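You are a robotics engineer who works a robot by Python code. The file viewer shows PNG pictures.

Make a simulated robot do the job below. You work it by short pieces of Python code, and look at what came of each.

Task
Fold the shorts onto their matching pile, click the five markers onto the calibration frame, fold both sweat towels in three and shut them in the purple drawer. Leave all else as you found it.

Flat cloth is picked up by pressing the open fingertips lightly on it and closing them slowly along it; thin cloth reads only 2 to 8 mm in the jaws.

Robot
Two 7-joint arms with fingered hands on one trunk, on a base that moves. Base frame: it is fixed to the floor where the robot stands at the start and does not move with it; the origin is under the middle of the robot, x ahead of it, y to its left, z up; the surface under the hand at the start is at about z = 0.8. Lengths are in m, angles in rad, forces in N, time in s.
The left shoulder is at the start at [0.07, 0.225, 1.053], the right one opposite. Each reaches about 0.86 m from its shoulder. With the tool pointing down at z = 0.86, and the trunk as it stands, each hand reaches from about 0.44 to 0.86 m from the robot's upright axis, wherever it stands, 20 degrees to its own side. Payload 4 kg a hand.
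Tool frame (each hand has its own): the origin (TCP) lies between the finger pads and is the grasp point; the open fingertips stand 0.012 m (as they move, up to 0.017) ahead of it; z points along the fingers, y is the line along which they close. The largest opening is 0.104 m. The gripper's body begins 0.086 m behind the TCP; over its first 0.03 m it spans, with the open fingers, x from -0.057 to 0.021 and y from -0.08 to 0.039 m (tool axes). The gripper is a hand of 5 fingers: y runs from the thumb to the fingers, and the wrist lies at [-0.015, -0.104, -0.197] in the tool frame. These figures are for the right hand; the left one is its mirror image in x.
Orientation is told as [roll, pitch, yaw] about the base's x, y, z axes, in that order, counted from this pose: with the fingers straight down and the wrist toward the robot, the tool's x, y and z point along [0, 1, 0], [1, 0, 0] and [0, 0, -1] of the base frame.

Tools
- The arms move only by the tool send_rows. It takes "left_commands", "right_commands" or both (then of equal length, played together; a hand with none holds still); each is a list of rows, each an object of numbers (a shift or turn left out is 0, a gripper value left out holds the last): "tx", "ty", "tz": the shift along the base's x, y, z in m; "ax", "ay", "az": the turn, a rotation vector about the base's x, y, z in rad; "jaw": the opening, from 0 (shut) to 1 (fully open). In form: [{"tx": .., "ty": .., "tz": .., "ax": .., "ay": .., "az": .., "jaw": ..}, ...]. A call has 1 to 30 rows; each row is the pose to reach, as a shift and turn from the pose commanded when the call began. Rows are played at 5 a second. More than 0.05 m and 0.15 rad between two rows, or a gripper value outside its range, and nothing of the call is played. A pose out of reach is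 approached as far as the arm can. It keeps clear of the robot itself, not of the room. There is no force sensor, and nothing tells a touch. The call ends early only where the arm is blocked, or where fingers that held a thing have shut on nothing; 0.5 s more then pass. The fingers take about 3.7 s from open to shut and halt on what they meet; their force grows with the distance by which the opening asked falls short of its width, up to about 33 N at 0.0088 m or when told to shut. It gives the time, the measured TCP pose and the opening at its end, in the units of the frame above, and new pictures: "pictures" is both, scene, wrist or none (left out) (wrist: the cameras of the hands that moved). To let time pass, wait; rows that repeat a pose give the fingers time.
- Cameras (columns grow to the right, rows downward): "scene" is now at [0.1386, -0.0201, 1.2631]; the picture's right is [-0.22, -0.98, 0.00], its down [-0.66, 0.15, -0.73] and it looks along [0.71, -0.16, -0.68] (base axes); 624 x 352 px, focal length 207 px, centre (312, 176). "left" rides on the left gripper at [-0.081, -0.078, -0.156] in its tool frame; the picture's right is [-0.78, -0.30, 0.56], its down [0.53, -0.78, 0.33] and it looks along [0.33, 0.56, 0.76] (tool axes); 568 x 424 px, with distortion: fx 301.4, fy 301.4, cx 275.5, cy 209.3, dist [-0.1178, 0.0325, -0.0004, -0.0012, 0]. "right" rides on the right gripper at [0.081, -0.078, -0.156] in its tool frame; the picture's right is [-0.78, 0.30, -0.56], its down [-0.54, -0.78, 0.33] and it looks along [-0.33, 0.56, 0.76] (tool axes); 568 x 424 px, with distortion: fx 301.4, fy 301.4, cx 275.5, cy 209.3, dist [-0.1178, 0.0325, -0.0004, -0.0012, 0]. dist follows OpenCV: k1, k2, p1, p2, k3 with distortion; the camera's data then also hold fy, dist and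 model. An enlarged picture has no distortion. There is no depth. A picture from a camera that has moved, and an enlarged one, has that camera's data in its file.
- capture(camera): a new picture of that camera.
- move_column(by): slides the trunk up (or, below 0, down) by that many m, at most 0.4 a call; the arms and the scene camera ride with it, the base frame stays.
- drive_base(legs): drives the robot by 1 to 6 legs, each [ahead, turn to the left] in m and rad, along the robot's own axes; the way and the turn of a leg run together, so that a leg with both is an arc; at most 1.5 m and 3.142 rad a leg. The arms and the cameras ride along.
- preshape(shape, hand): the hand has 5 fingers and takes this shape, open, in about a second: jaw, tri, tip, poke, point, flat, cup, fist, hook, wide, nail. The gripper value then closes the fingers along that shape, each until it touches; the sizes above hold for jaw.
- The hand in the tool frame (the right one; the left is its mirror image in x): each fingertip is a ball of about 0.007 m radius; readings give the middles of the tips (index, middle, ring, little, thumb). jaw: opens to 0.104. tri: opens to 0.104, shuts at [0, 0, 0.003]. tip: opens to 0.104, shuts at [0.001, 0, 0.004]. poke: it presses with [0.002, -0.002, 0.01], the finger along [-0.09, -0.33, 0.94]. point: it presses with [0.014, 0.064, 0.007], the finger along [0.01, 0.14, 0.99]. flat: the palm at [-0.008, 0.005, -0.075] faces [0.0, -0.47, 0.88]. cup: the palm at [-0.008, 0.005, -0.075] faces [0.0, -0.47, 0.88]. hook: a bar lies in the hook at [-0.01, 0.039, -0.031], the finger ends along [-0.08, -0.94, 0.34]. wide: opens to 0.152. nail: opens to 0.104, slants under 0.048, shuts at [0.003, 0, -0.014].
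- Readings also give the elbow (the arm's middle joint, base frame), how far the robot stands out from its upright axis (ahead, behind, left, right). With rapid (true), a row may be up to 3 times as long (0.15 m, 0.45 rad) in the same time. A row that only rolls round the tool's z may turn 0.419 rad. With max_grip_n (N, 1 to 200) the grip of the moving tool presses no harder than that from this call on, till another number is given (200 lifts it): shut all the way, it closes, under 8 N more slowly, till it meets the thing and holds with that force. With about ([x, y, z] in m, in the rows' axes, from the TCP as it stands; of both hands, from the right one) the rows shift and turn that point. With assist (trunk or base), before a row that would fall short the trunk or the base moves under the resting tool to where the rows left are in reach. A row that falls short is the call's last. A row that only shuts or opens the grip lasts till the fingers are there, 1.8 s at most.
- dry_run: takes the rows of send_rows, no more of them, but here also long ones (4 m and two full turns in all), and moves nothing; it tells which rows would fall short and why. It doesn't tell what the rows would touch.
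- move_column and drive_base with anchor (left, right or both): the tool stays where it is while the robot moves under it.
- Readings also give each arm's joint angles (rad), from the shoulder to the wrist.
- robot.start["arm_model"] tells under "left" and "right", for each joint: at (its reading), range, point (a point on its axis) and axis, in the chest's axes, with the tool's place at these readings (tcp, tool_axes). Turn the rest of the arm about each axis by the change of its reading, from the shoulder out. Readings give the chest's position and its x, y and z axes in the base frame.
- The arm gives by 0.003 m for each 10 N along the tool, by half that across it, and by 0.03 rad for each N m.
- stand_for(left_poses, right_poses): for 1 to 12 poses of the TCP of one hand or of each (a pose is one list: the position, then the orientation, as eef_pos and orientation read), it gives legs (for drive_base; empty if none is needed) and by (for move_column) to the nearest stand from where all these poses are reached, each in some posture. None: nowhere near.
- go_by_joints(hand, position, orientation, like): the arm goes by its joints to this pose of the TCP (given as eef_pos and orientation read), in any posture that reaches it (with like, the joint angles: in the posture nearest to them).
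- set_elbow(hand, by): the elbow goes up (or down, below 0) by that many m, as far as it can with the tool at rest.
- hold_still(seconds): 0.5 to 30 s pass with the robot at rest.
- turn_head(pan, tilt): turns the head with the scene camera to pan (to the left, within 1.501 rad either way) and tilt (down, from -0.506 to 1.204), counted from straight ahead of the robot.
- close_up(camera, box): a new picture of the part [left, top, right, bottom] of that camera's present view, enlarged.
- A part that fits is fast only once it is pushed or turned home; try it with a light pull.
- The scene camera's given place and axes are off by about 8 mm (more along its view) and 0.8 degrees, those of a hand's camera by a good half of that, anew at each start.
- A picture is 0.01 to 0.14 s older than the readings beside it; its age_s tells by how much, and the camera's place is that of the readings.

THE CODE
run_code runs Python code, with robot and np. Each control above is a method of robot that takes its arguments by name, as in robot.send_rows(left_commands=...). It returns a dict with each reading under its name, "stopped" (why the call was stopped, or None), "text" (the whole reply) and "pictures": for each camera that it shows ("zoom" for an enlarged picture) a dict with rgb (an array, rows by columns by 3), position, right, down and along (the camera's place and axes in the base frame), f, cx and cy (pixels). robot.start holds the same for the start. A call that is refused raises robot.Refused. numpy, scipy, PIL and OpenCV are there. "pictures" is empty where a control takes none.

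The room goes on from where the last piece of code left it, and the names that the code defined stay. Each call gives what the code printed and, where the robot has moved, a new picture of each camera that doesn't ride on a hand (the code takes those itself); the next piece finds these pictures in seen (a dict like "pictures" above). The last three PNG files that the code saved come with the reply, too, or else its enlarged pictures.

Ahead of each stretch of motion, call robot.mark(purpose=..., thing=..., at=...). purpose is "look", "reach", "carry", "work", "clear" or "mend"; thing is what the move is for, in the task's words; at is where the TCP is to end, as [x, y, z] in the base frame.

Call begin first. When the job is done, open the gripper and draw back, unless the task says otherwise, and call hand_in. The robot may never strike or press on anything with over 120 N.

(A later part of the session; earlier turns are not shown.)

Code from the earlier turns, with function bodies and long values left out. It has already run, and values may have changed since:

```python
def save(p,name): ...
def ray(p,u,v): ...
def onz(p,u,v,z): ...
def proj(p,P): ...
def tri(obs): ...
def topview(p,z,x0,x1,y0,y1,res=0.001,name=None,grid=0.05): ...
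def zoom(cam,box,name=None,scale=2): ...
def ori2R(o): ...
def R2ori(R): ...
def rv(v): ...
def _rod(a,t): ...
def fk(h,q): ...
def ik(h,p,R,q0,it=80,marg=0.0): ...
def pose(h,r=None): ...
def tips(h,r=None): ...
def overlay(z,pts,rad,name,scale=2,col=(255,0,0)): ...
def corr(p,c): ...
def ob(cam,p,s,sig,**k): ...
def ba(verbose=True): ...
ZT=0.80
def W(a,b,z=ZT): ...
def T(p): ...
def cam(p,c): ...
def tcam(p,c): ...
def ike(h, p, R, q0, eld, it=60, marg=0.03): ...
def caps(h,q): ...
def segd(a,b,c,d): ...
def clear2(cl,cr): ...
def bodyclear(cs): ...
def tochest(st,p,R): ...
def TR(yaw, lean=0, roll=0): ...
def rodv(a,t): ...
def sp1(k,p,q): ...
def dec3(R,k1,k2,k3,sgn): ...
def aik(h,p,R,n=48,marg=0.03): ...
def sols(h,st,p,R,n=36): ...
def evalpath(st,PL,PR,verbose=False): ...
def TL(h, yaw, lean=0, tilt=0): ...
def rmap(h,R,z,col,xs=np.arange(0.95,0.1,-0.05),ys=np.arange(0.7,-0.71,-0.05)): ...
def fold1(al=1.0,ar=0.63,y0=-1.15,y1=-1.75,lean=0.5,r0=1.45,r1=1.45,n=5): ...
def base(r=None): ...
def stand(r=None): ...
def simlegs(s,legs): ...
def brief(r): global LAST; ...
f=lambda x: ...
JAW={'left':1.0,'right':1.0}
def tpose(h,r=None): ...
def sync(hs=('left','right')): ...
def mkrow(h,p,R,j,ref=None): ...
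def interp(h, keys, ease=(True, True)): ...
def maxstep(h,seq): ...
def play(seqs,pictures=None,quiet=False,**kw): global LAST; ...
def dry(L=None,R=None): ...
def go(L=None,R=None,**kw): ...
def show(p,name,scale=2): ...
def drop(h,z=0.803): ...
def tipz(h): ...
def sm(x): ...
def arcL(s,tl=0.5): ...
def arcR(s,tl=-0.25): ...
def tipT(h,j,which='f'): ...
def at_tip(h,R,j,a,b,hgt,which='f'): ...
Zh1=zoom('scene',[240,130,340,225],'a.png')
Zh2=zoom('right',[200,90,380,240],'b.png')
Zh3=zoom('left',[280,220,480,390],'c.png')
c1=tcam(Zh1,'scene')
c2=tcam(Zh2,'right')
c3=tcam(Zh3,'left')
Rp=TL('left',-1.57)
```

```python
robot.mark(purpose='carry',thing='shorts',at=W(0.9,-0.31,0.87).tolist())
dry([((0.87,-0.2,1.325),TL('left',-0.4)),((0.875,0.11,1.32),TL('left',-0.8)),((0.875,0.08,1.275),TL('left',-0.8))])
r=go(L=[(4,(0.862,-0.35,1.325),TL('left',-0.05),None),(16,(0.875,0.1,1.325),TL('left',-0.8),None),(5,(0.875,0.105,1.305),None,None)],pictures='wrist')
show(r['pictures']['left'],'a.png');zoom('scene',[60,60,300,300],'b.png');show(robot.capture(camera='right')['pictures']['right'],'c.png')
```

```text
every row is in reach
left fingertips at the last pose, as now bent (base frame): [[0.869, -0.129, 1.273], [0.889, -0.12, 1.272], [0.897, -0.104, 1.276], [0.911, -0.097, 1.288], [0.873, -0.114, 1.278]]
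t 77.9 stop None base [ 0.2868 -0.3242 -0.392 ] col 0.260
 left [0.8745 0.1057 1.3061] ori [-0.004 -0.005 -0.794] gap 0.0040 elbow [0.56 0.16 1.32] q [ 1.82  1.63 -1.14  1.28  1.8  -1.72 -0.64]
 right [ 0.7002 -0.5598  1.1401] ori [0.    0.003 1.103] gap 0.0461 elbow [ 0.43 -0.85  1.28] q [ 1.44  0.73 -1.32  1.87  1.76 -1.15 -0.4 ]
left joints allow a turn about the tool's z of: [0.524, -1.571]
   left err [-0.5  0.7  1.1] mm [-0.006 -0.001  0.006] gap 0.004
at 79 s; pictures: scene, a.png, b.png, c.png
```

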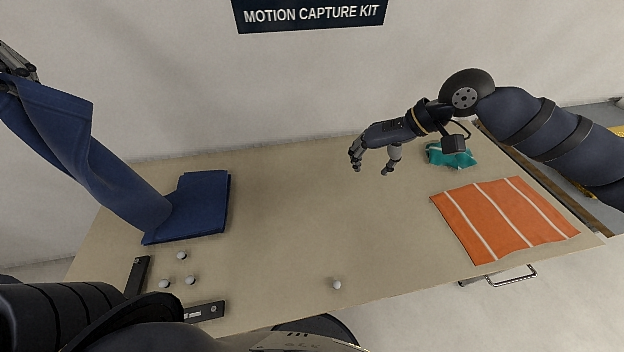

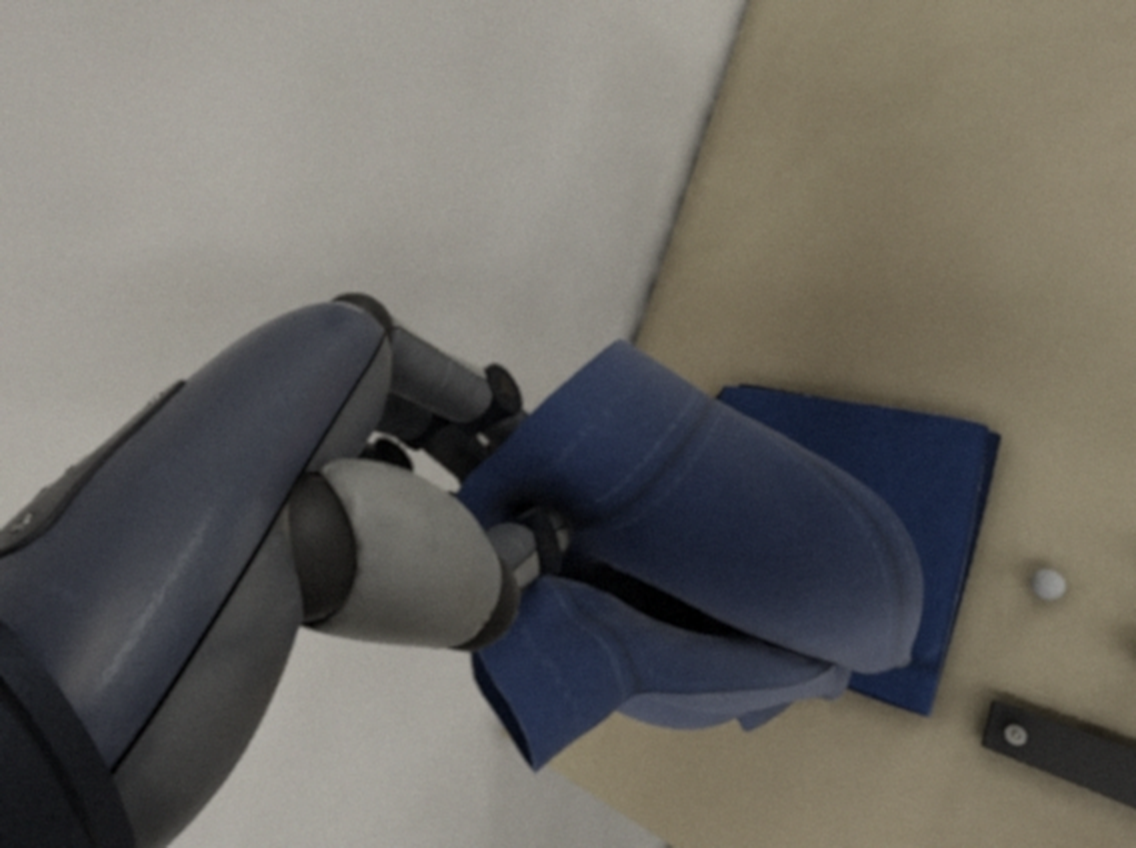

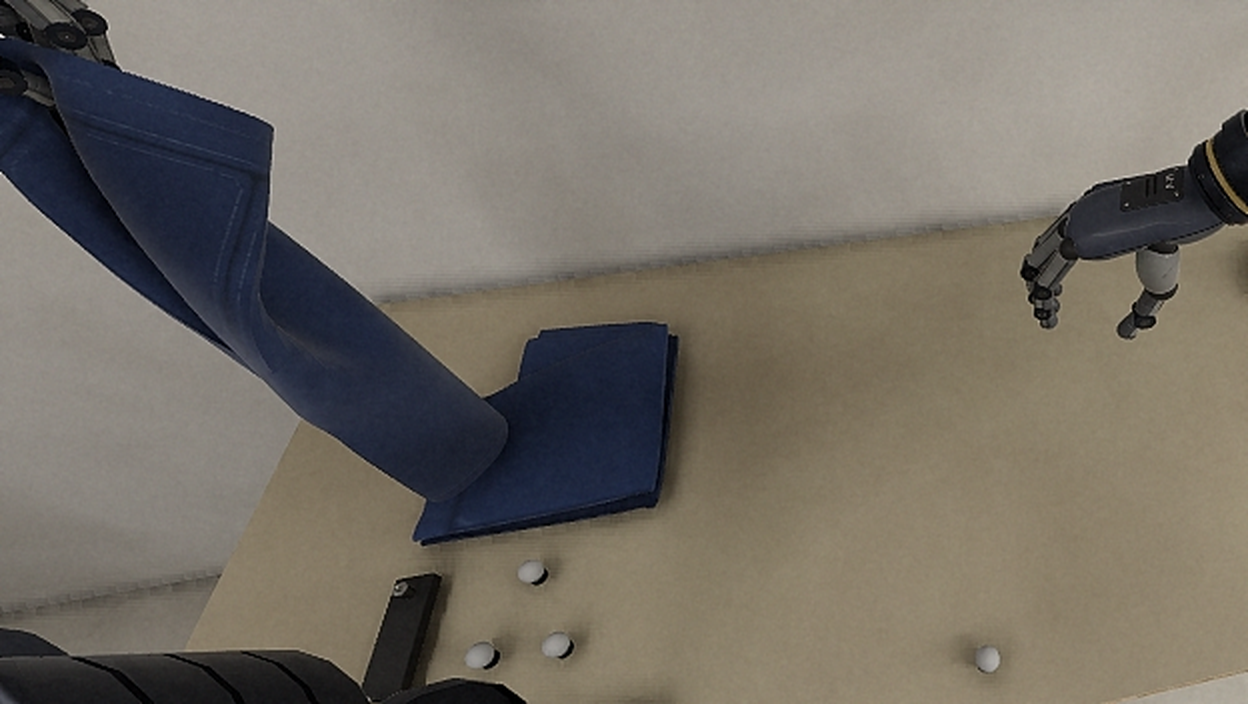

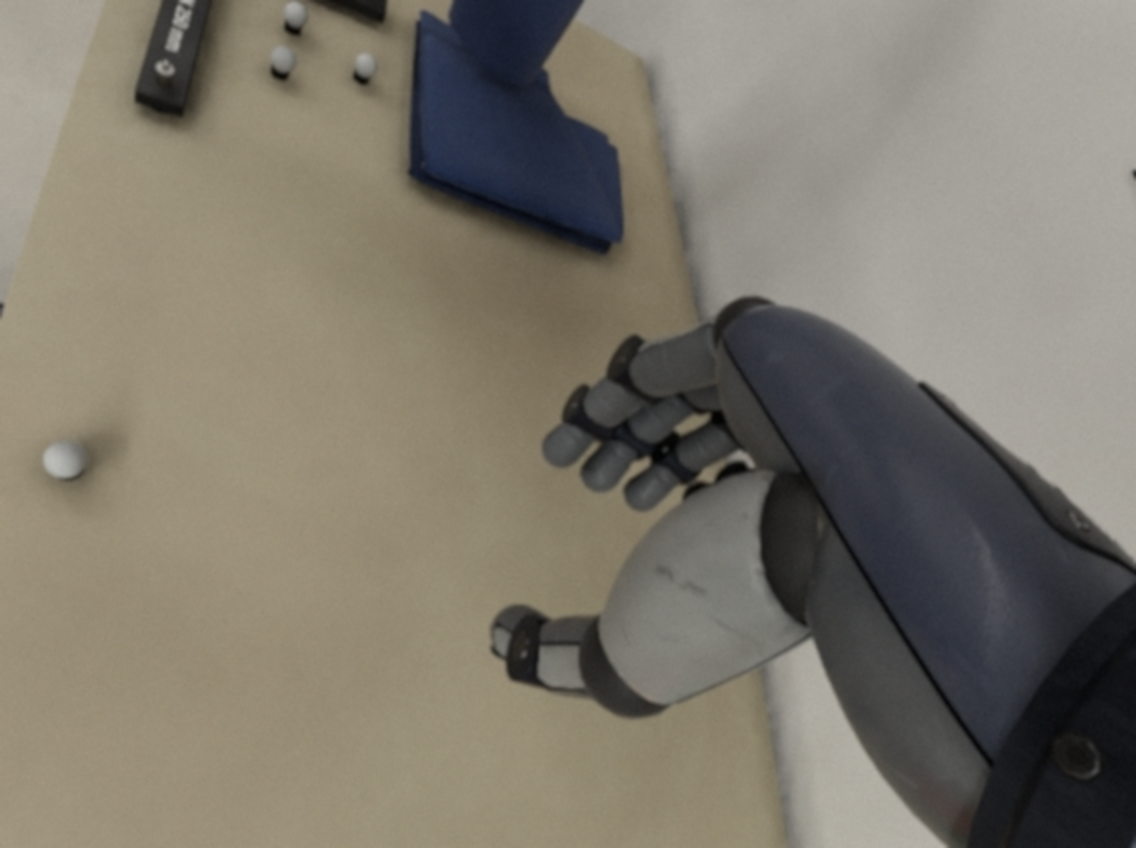

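```python
r=go(L=[(4,(0.875,0.075,1.275),None,None),(4,(0.877,0.025,1.235),None,None),(6,(0.882,-0.07,1.155),TL('left',-0.95),None)],pictures='wrist')
show(r['pictures']['left'],'a.png');zoom('scene',[60,60,300,300],'b.png');zoom('right',[150,0,400,180],'c.png')
```

```text
t 82.8 stop None base [ 0.2868 -0.3242 -0.392 ] col 0.260
 left [ 0.8809 -0.0699  1.1567] ori [-0.004 -0.005 -0.946] gap 0.0036 elbow [0.56 0.16 1.31] q [ 1.67  1.66 -1.54  1.8   1.87 -1.11 -0.46]
 right [ 0.7001 -0.5599  1.1401] ori [0.    0.003 1.103] gap 0.0461 elbow [ 0.43 -0.85  1.28] q [ 1.43  0.73 -1.31  1.87  1.76 -1.16 -0.4 ]
left joints allow a turn about the tool's z of: [2.618, -3.142]
   left err [-1.1  0.1  1.7] mm [-0.006  0.     0.004] gap 0.0036
at 83 s; pictures: scene, a.png, b.png, c.png
```

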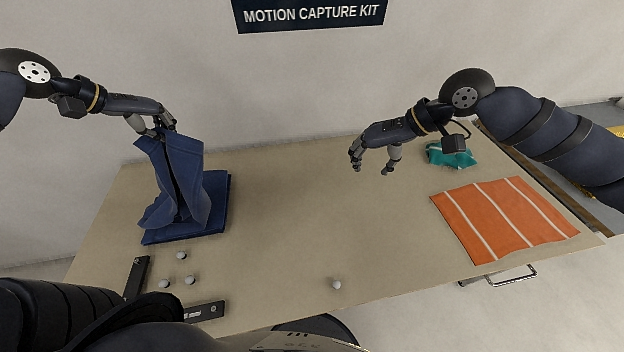

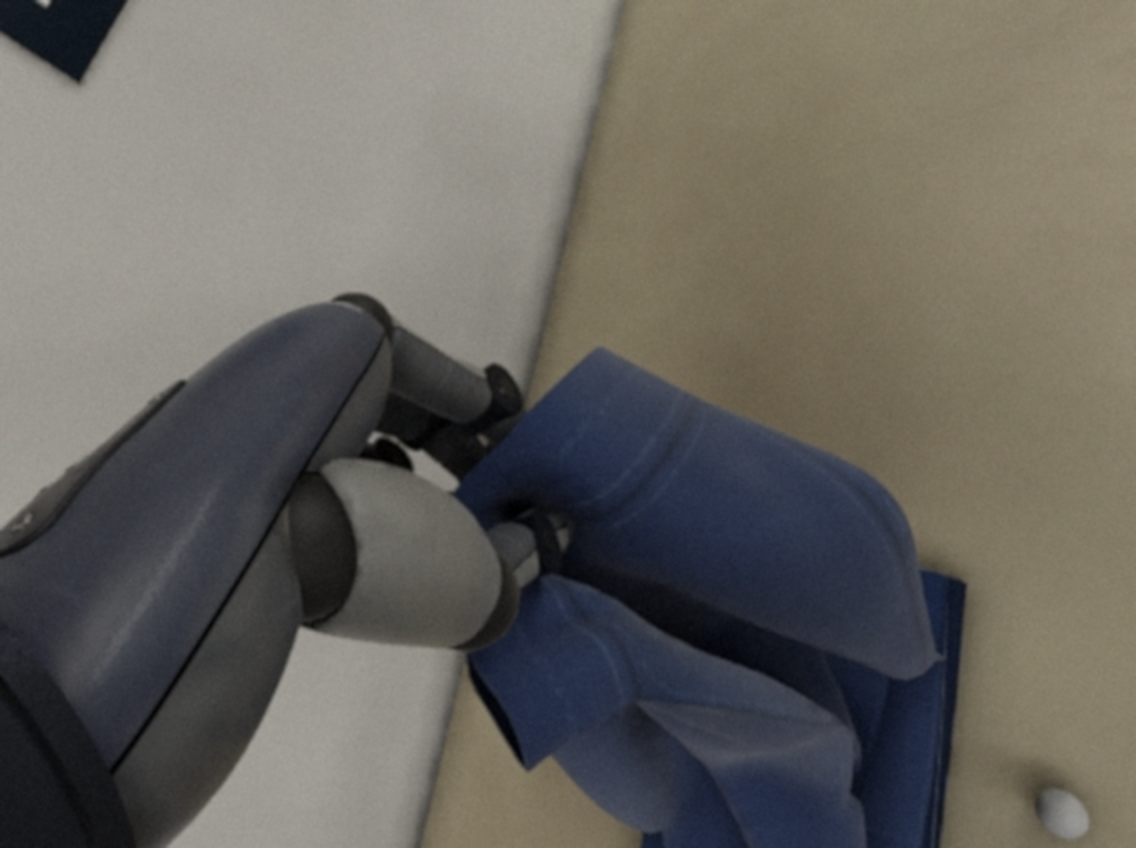

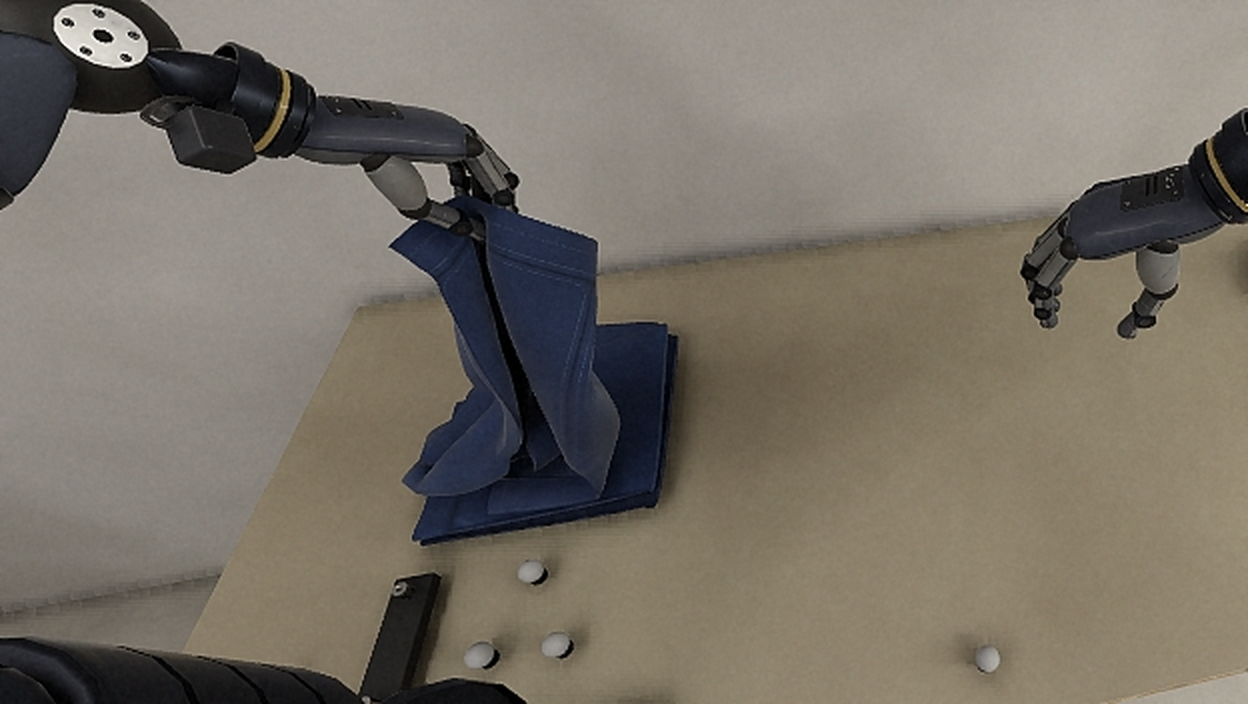

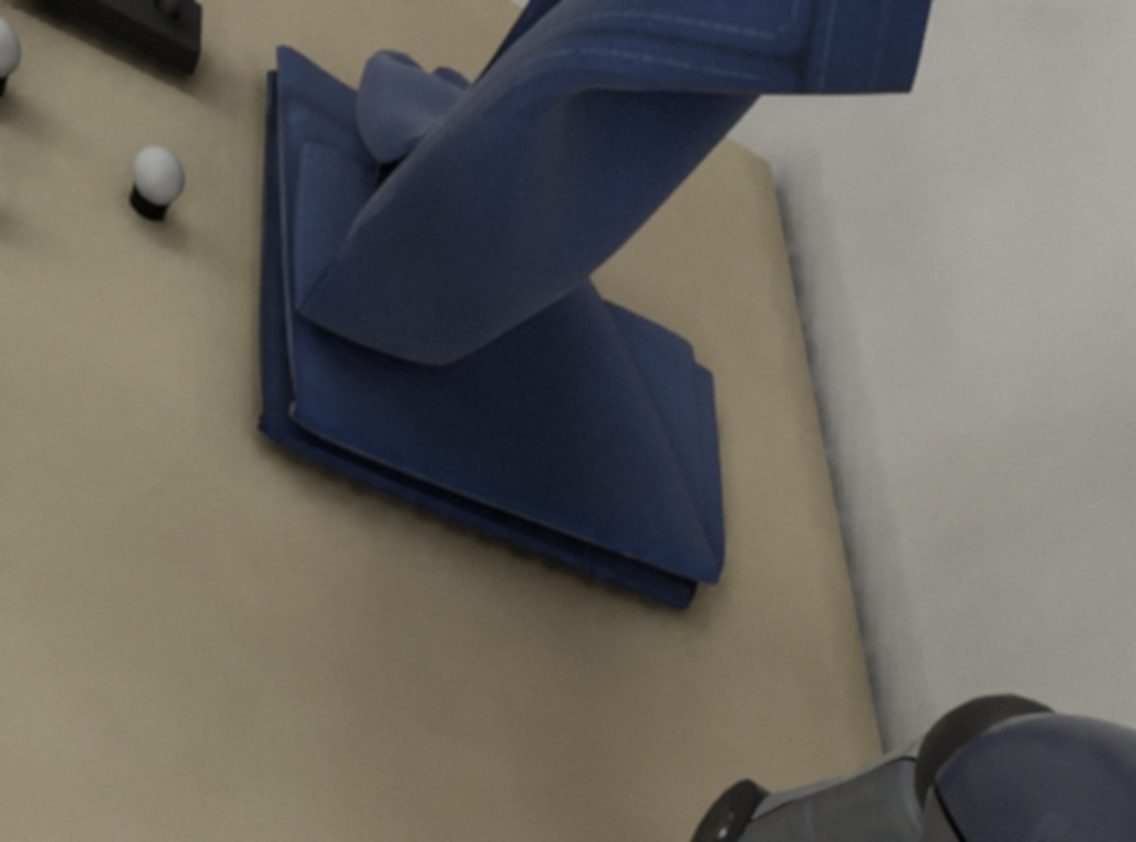

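```python
r=go(L=[(8,(0.895,-0.2,1.03),TL('left',-1.4),None),(8,(0.905,-0.295,0.89),TL('left',-1.57,0,-0.2),None)],pictures='wrist')
show(r['pictures']['left'],'a.png');zoom('scene',[120,120,340,270],'b.png');zoom('right',[150,0,400,220],'c.png')
```

```text
t 86.9 stop None base [ 0.2868 -0.3242 -0.392 ] col 0.261
 left [ 0.9036 -0.2945  0.8912] ori [ 0.     0.196 -1.57 ] gap 0.0032 elbow [ 0.74 -0.02  1.25] q [ 1.31  0.82 -1.83  1.32  1.88 -0.76 -0.87]
 right [ 0.7001 -0.5602  1.14  ] ori [0.    0.003 1.103] gap 0.0461 elbow [ 0.43 -0.85  1.28] q [ 1.43  0.73 -1.31  1.87  1.76 -1.16 -0.4 ]
left joints allow a turn about the tool's z of: [1.396, -0.349]
   left err [-1.4  0.5  1.2] mm [-0.004 -0.     0.   ] gap 0.0032
at 87 s; pictures: scene, a.png, b.png, c.png
```

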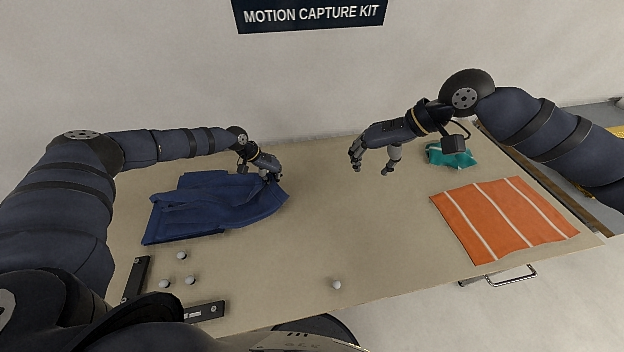

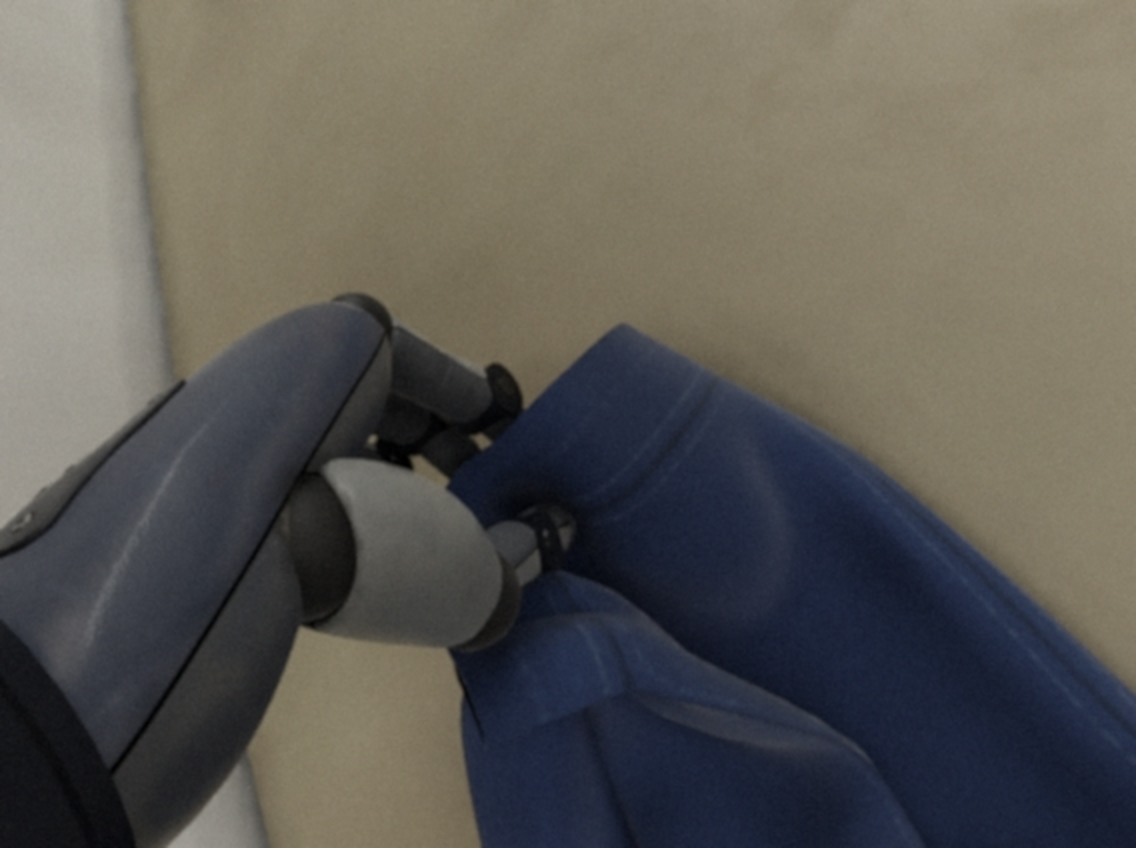

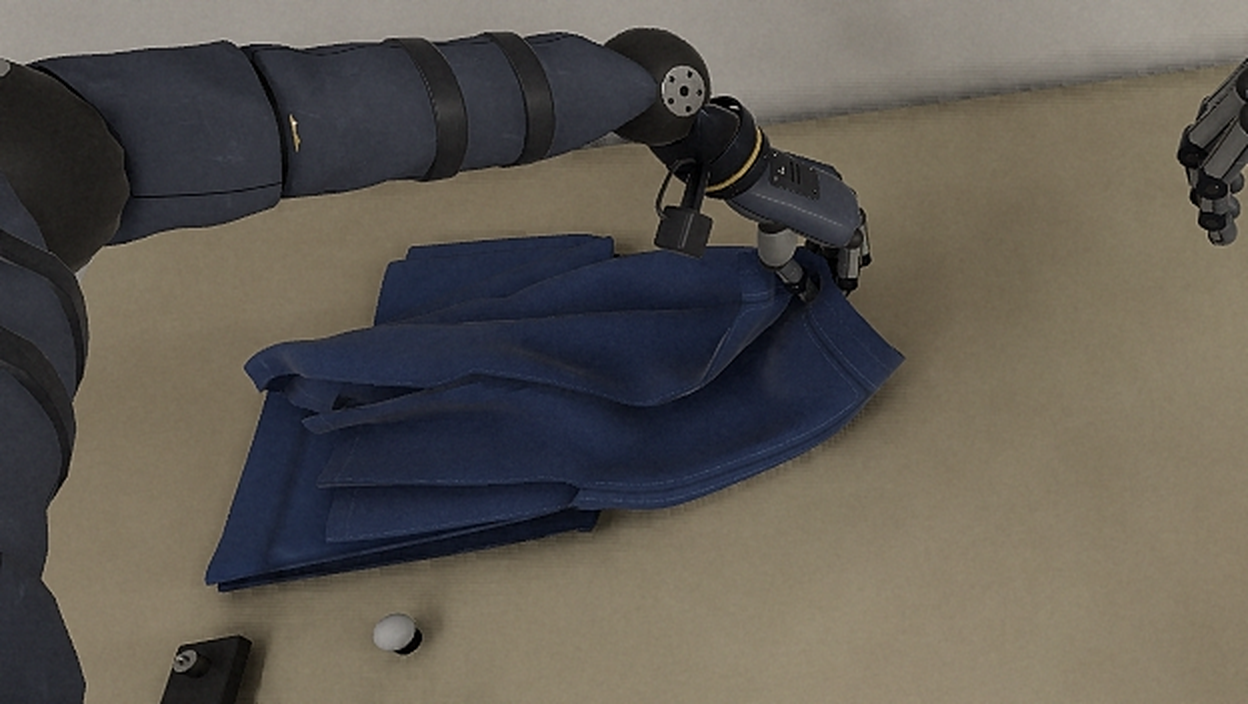

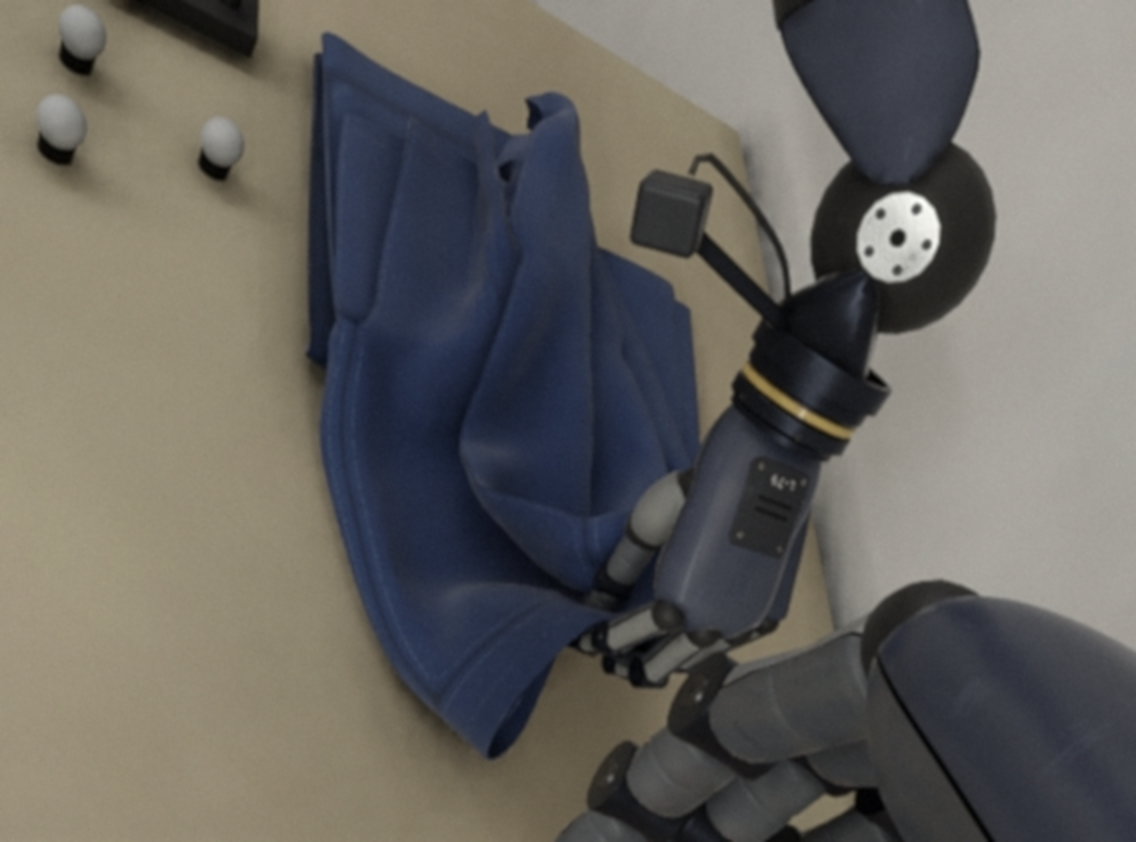

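```python
r=brief(robot.move_column(by=-0.2,anchor='left')); sync()
r=go(L=[(6,(0.9,-0.318,0.828),TL('left',-1.57,0,-0.35),None)],quiet=True)
robot.mark(purpose='clear',thing='shorts',at=W(0.86,-0.3,0.92).tolist())
r=go(L=[(5,(0.9,-0.326,0.834),None,0.3),(4,(0.9,-0.375,0.845),None,0.4),(5,(0.88,-0.36,0.93),TL('left',-1.2,0,-0.2),None)],pictures='wrist')
show(r['pictures']['left'],'a.png');Zp=zoom('scene',[70,90,310,260],'b.png')
topview(tcam(Zp,'scene'),0.835,0.7,1.15,-0.45,0.25,0.0006,'c.png',0.05)
```

```text
t 90.6 stop None base [ 0.2868 -0.3242 -0.392 ] col 0.062
 left [ 0.904  -0.2945  0.8929] ori [-0.005  0.196 -1.57 ] gap 0.0032 elbow [0.73 0.01 1.14] q [ 1.7   0.94 -1.78  1.53  1.93 -1.1  -0.68]
 right [ 0.7005 -0.5598  0.9408] ori [0.    0.003 1.103] gap 0.0461 elbow [ 0.43 -0.85  1.08] q [ 1.43  0.73 -1.32  1.87  1.76 -1.15 -0.4 ]
   left err [-0.7 -0.6 -1.1] mm [ 0.001 -0.007  0.005] gap 0.0032
t 95.5 stop None base [ 0.2868 -0.3242 -0.392 ] col 0.061
 left [ 0.8802 -0.3605  0.9295] ori [ 0.004  0.199 -1.199] gap 0.0396 elbow [ 0.74 -0.02  1.17] q [ 1.82  0.84 -1.83  1.67  1.73 -1.04 -0.  ]
 right [ 0.7003 -0.5597  0.9401] ori [0.    0.003 1.103] gap 0.0461 elbow [ 0.43 -0.85  1.08] q [ 1.43  0.73 -1.32  1.87  1.76 -1.16 -0.4 ]
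left joints allow a turn about the tool's z of: [1.745, -3.142]
   left err [ 0.2 -0.5 -0.5] mm [ 0.    -0.004  0.   ] gap 0.0396
at 95 s; pictures: scene, a.png, b.png, c.png
```

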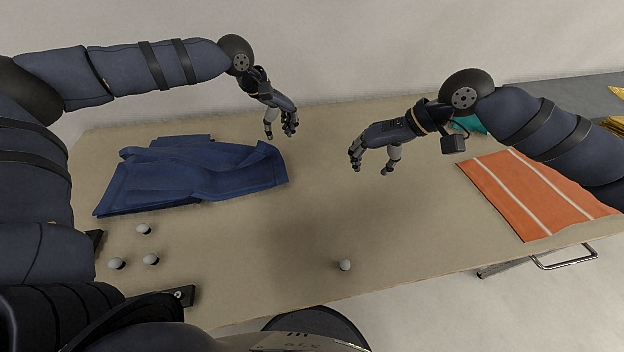

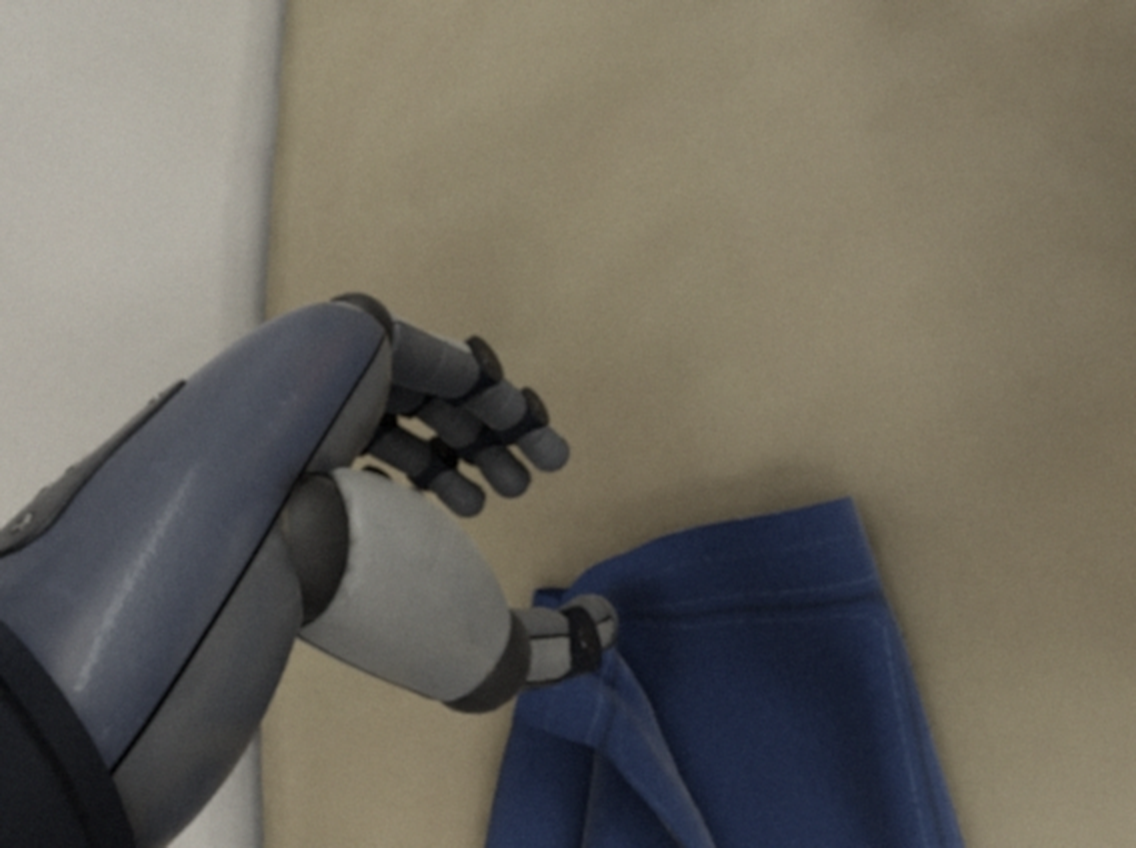

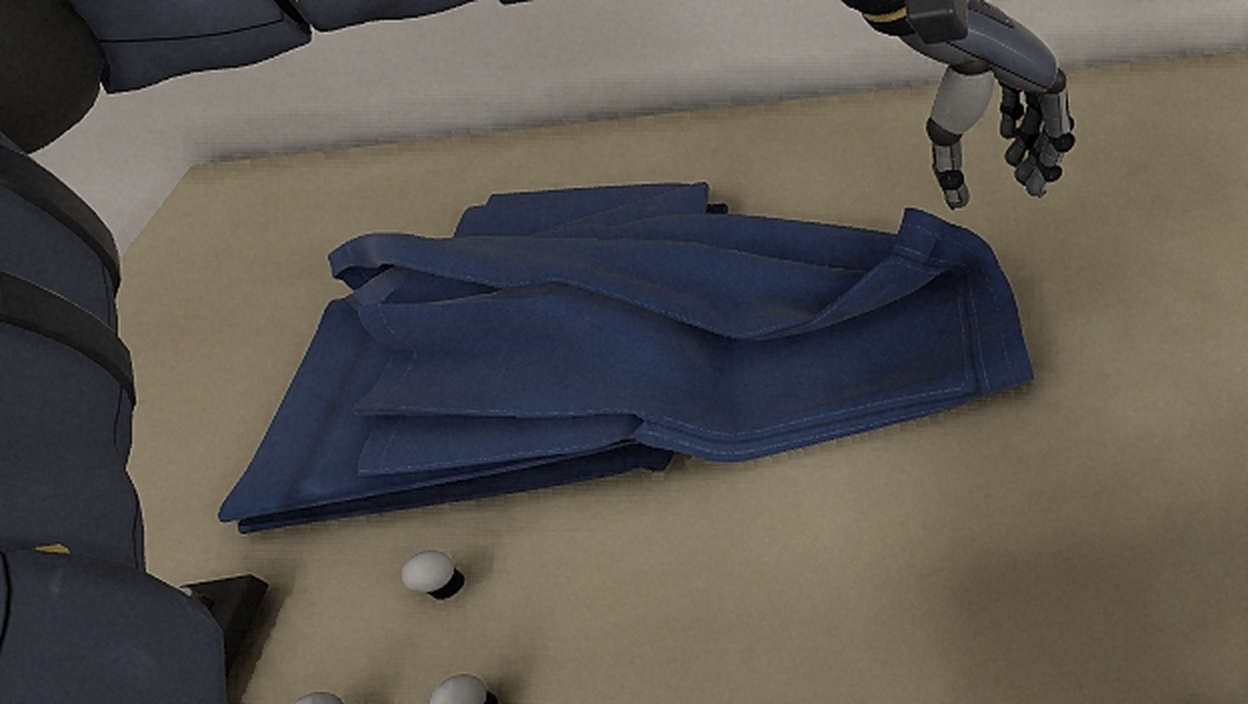

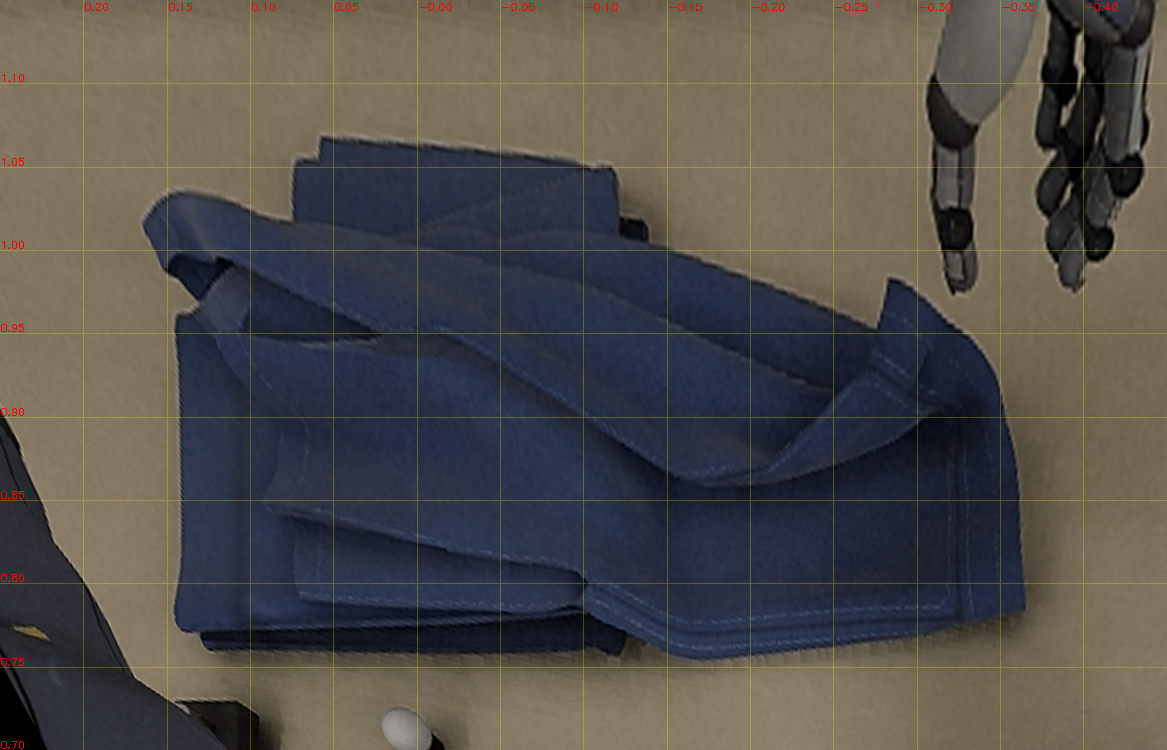

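```python
robot.mark(purpose='mend',thing='shorts',at=W(0.99,-0.04,0.9).tolist())
r=brief(robot.preshape(shape='flat',hand='left')); print(r['left_fingertips'],r['left_finger_gap']); JAW['left']=1.0
FT=np.array(r['left_fingertips'])
for t in(-0.3,-0.55): print(t,FT@TL('left',0,0,t).T)
zoom('scene',[200,20,360,160],'a.png')
```

```text
t 96.4 stop None base [ 0.2868 -0.3242 -0.392 ] col 0.061
 left [ 0.8797 -0.3609  0.9291] ori [ 0.004  0.201 -1.2  ] gap 0.0961 elbow [ 0.74 -0.02  1.17] q [ 1.82  0.84 -1.83  1.67  1.73 -1.04 -0.  ]
 right [ 0.7003 -0.5597  0.9402] ori [0.    0.003 1.103] gap 0.0461 elbow [ 0.43 -0.85  1.08] q [ 1.43  0.73 -1.32  1.87  1.76 -1.16 -0.4 ]
[[-0.011, 0.0927, -0.0196], [0.0103, 0.1028, -0.0145], [0.0329, 0.0931, -0.019], [0.0543, 0.072, -0.0317], [-0.0447, 0.0549, -0.0473]] 0.0961
-0.3 [[ 0.0944 -0.011  -0.0087]
 [ 0.1025  0.0103 -0.0165]
 [ 0.0946  0.0329 -0.0094]
 [ 0.0782  0.0543  0.009 ]
 [ 0.0664 -0.0447  0.029 ]]
-0.55 [[ 0.0893 -0.011  -0.0317]
 [ 0.0952  0.0103 -0.0414]
 [ 0.0893  0.0329 -0.0325]
 [ 0.078   0.0543 -0.0106]
 [ 0.0715 -0.0447  0.0116]]
at 96 s; pictures: scene, a.png
```

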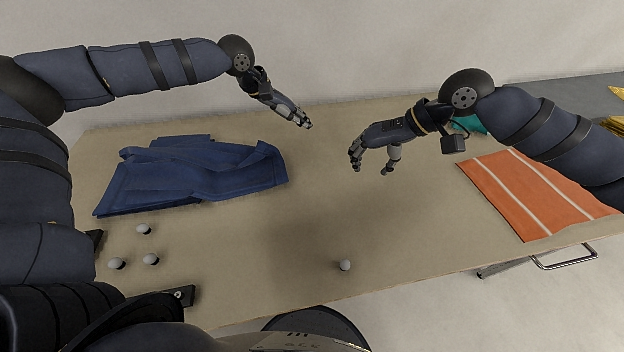

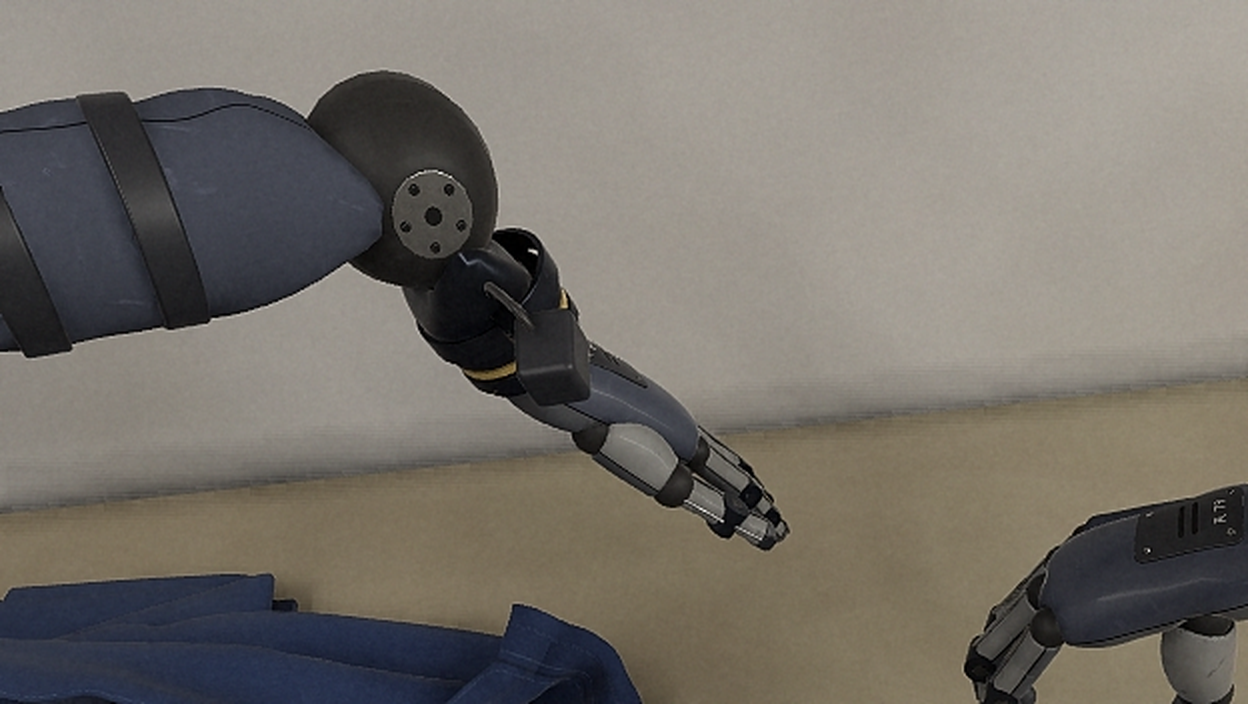

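```python
Rf=TL('left',0.05,0,-0.35)
def ftip(R,a,b,hgt): return np.array([a,b,ZT+hgt+0.007])-R@FT[1]
dry([(ftip(Rf,0.85,-0.05,0.09),Rf),(ftip(Rf,0.85,-0.05,0.034),Rf),(ftip(Rf,0.96,-0.04,0.034),Rf),(ftip(Rf,1.09,-0.03,0.034),Rf)])
r=go(L=[(12,ftip(Rf,0.85,-0.06,0.08),Rf,None),(4,ftip(Rf,0.85,-0.05,0.038),None,None)],pictures='wrist'); print(tipz('left'),r['left_fingertips'][1])
show(r['pictures']['left'],'a.png');zoom('scene',[70,90,310,260],'b.png');zoom('right',[150,0,400,160],'c.png')
```

```text
every row is in reach
left fingertips at the last pose, as now bent (base frame): [[1.045, -0.289, 0.848], [1.056, -0.268, 0.84], [1.053, -0.246, 0.847], [1.042, -0.222, 0.868], [1.015, -0.317, 0.887]]
t 100.0 stop None base [ 0.2868 -0.3242 -0.392 ] col 0.060
 left [ 0.7487 -0.0656  0.8651] ori [0.002 0.353 0.051] gap 0.0961 elbow [0.51 0.18 1.08] q [ 1.97  1.83 -2.01  2.31  1.23 -1.43  0.96]
 right [ 0.7004 -0.5596  0.9401] ori [0.    0.003 1.103] gap 0.0461 elbow [ 0.43 -0.85  1.08] q [ 1.43  0.73 -1.32  1.87  1.76 -1.16 -0.4 ]
left joints allow a turn about the tool's z of: [3.84, -2.094]
   left err [-0.4 -0.2 -1.5] mm [0.002 0.003 0.   ] gap 0.0961
[47.3 38.4 46.8 66.7 82.6] [0.0111, 0.1069, -0.0184]
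at 100 s; pictures: scene, a.png, b.png, c.png
```

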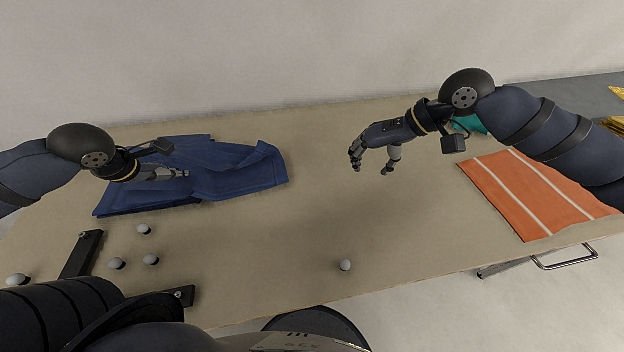

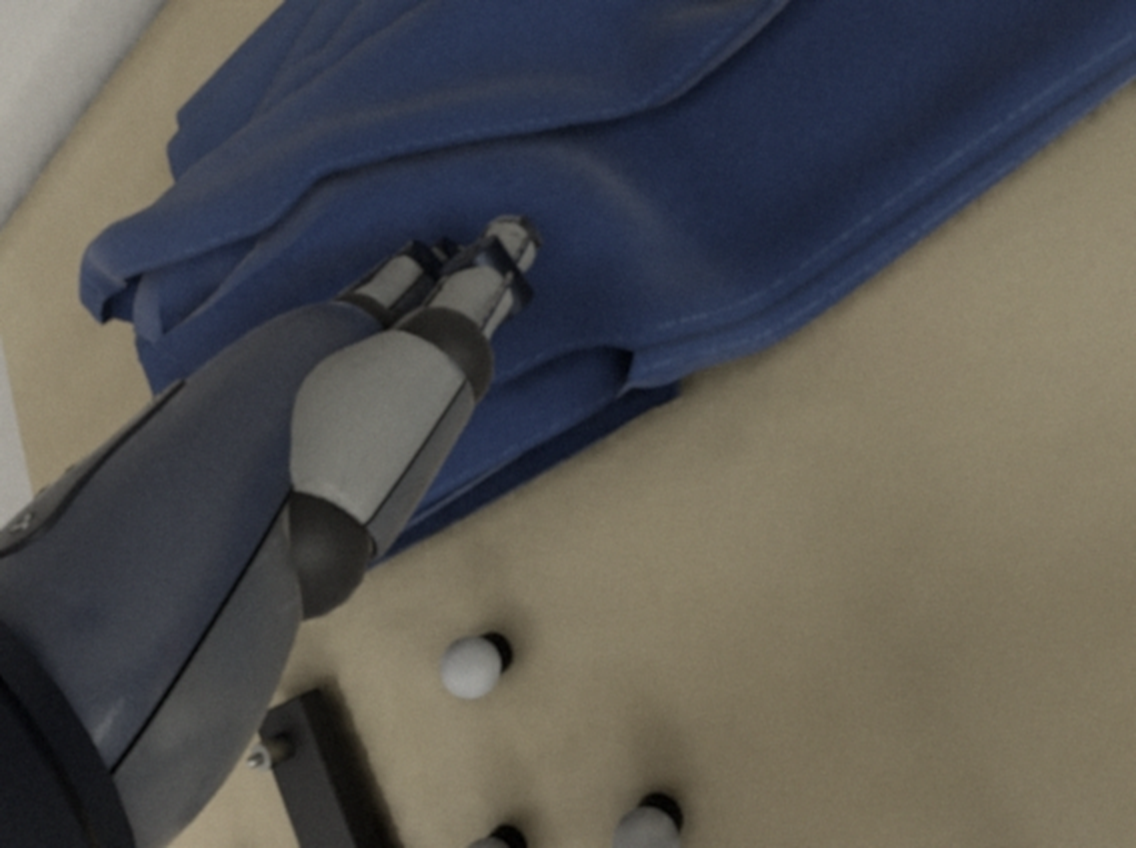

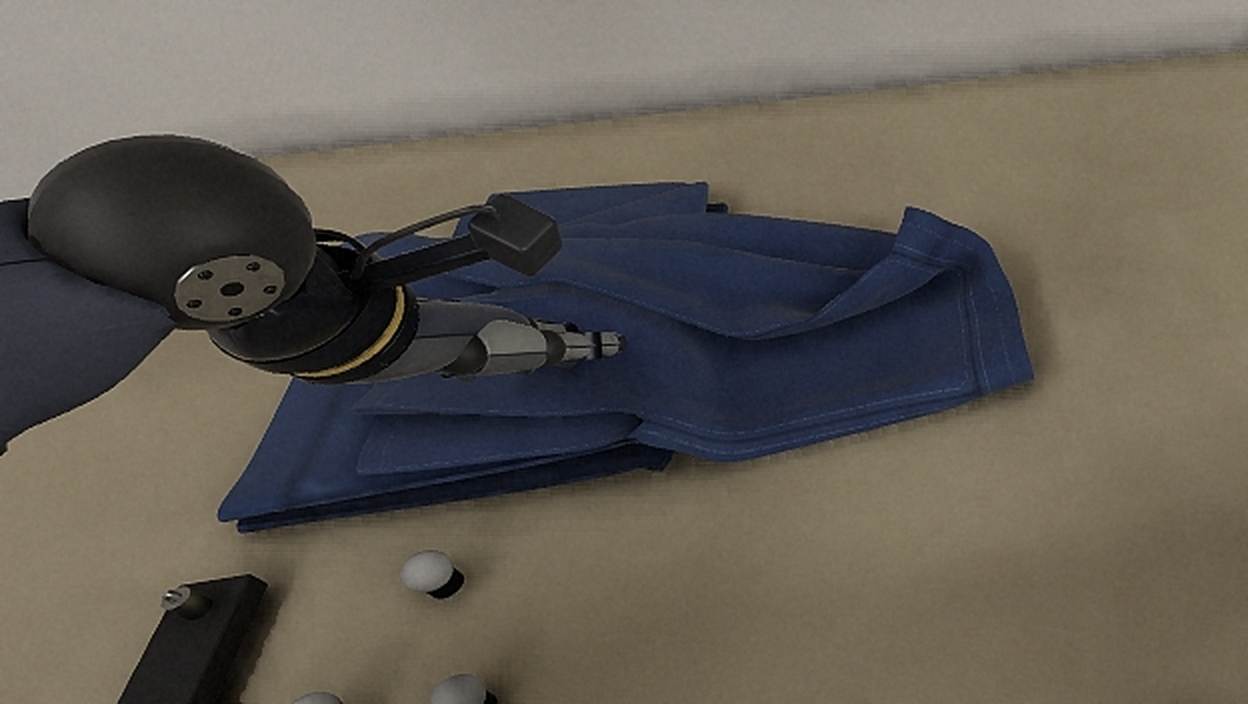

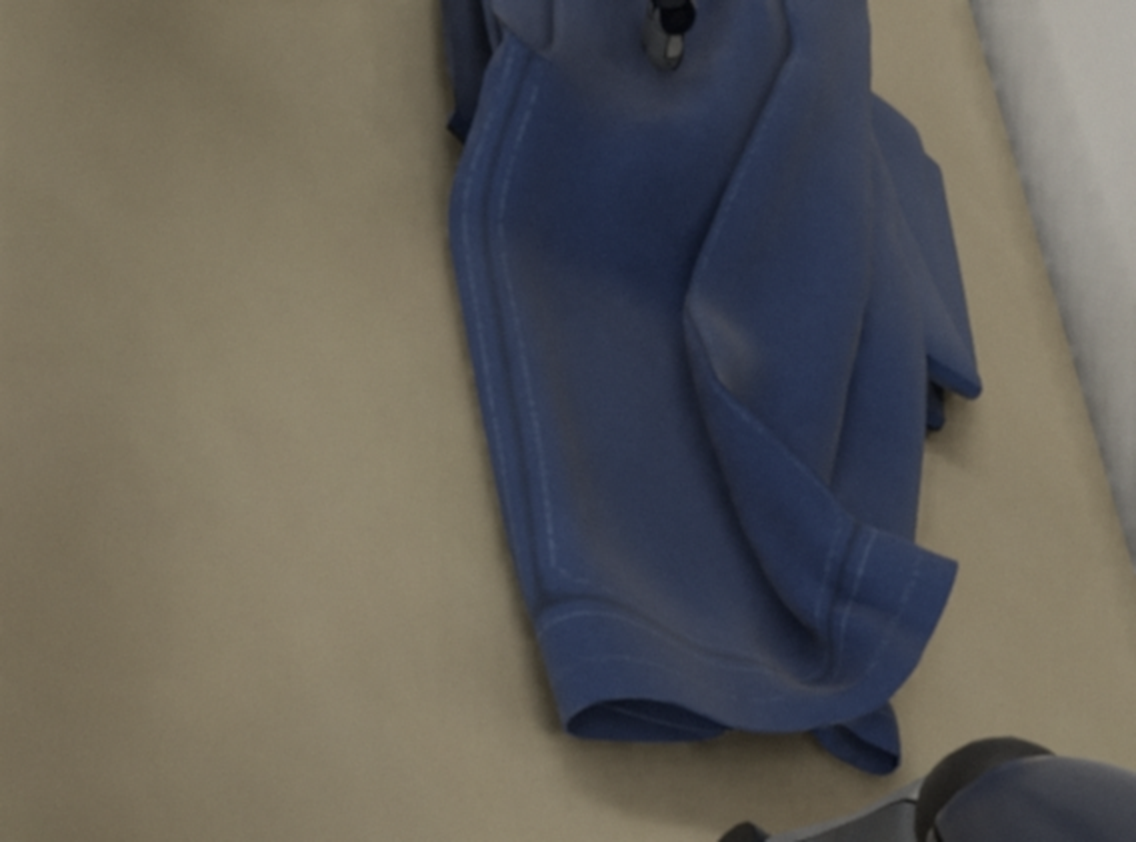

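```python
print(r['left_fingertips']); FT=np.array(r['left_fingertips'])
r=go(L=[(11,ftip(Rf,0.975,-0.045,0.0385),None,None)],pictures='wrist'); print(tipz('left'),r['left_fingertips'][1])
show(r['pictures']['left'],'a.png');zoom('scene',[70,90,310,260],'b.png');zoom('right',[150,0,400,160],'c.png')
```

```text
[[-0.0109, 0.0962, -0.024], [0.0111, 0.1069, -0.0184], [0.0322, 0.0981, -0.024], [0.0549, 0.0754, -0.0368], [-0.0394, 0.0564, -0.047]]
t 102.5 stop None base [ 0.2868 -0.3242 -0.392 ] col 0.060
 left [ 0.8679 -0.0624  0.8639] ori [0.    0.353 0.049] gap 0.0000 elbow [0.6  0.14 1.12] q [ 1.9   1.52 -2.    1.88  1.34 -1.27  0.84]
 right [ 0.7002 -0.5598  0.9402] ori [0.    0.003 1.103] gap 0.0461 elbow [ 0.43 -0.85  1.08] q [ 1.43  0.73 -1.32  1.87  1.76 -1.16 -0.4 ]
left joints allow a turn about the tool's z of: [2.618, -2.443]
   left err [-1. -1. -1.] mm [-0.     0.003 -0.001] gap 0.0
[46.4 39.  45.5 65.4 81.5] [0.0103, 0.1061, -0.02]
at 103 s; pictures: scene, a.png, b.png, c.png
```

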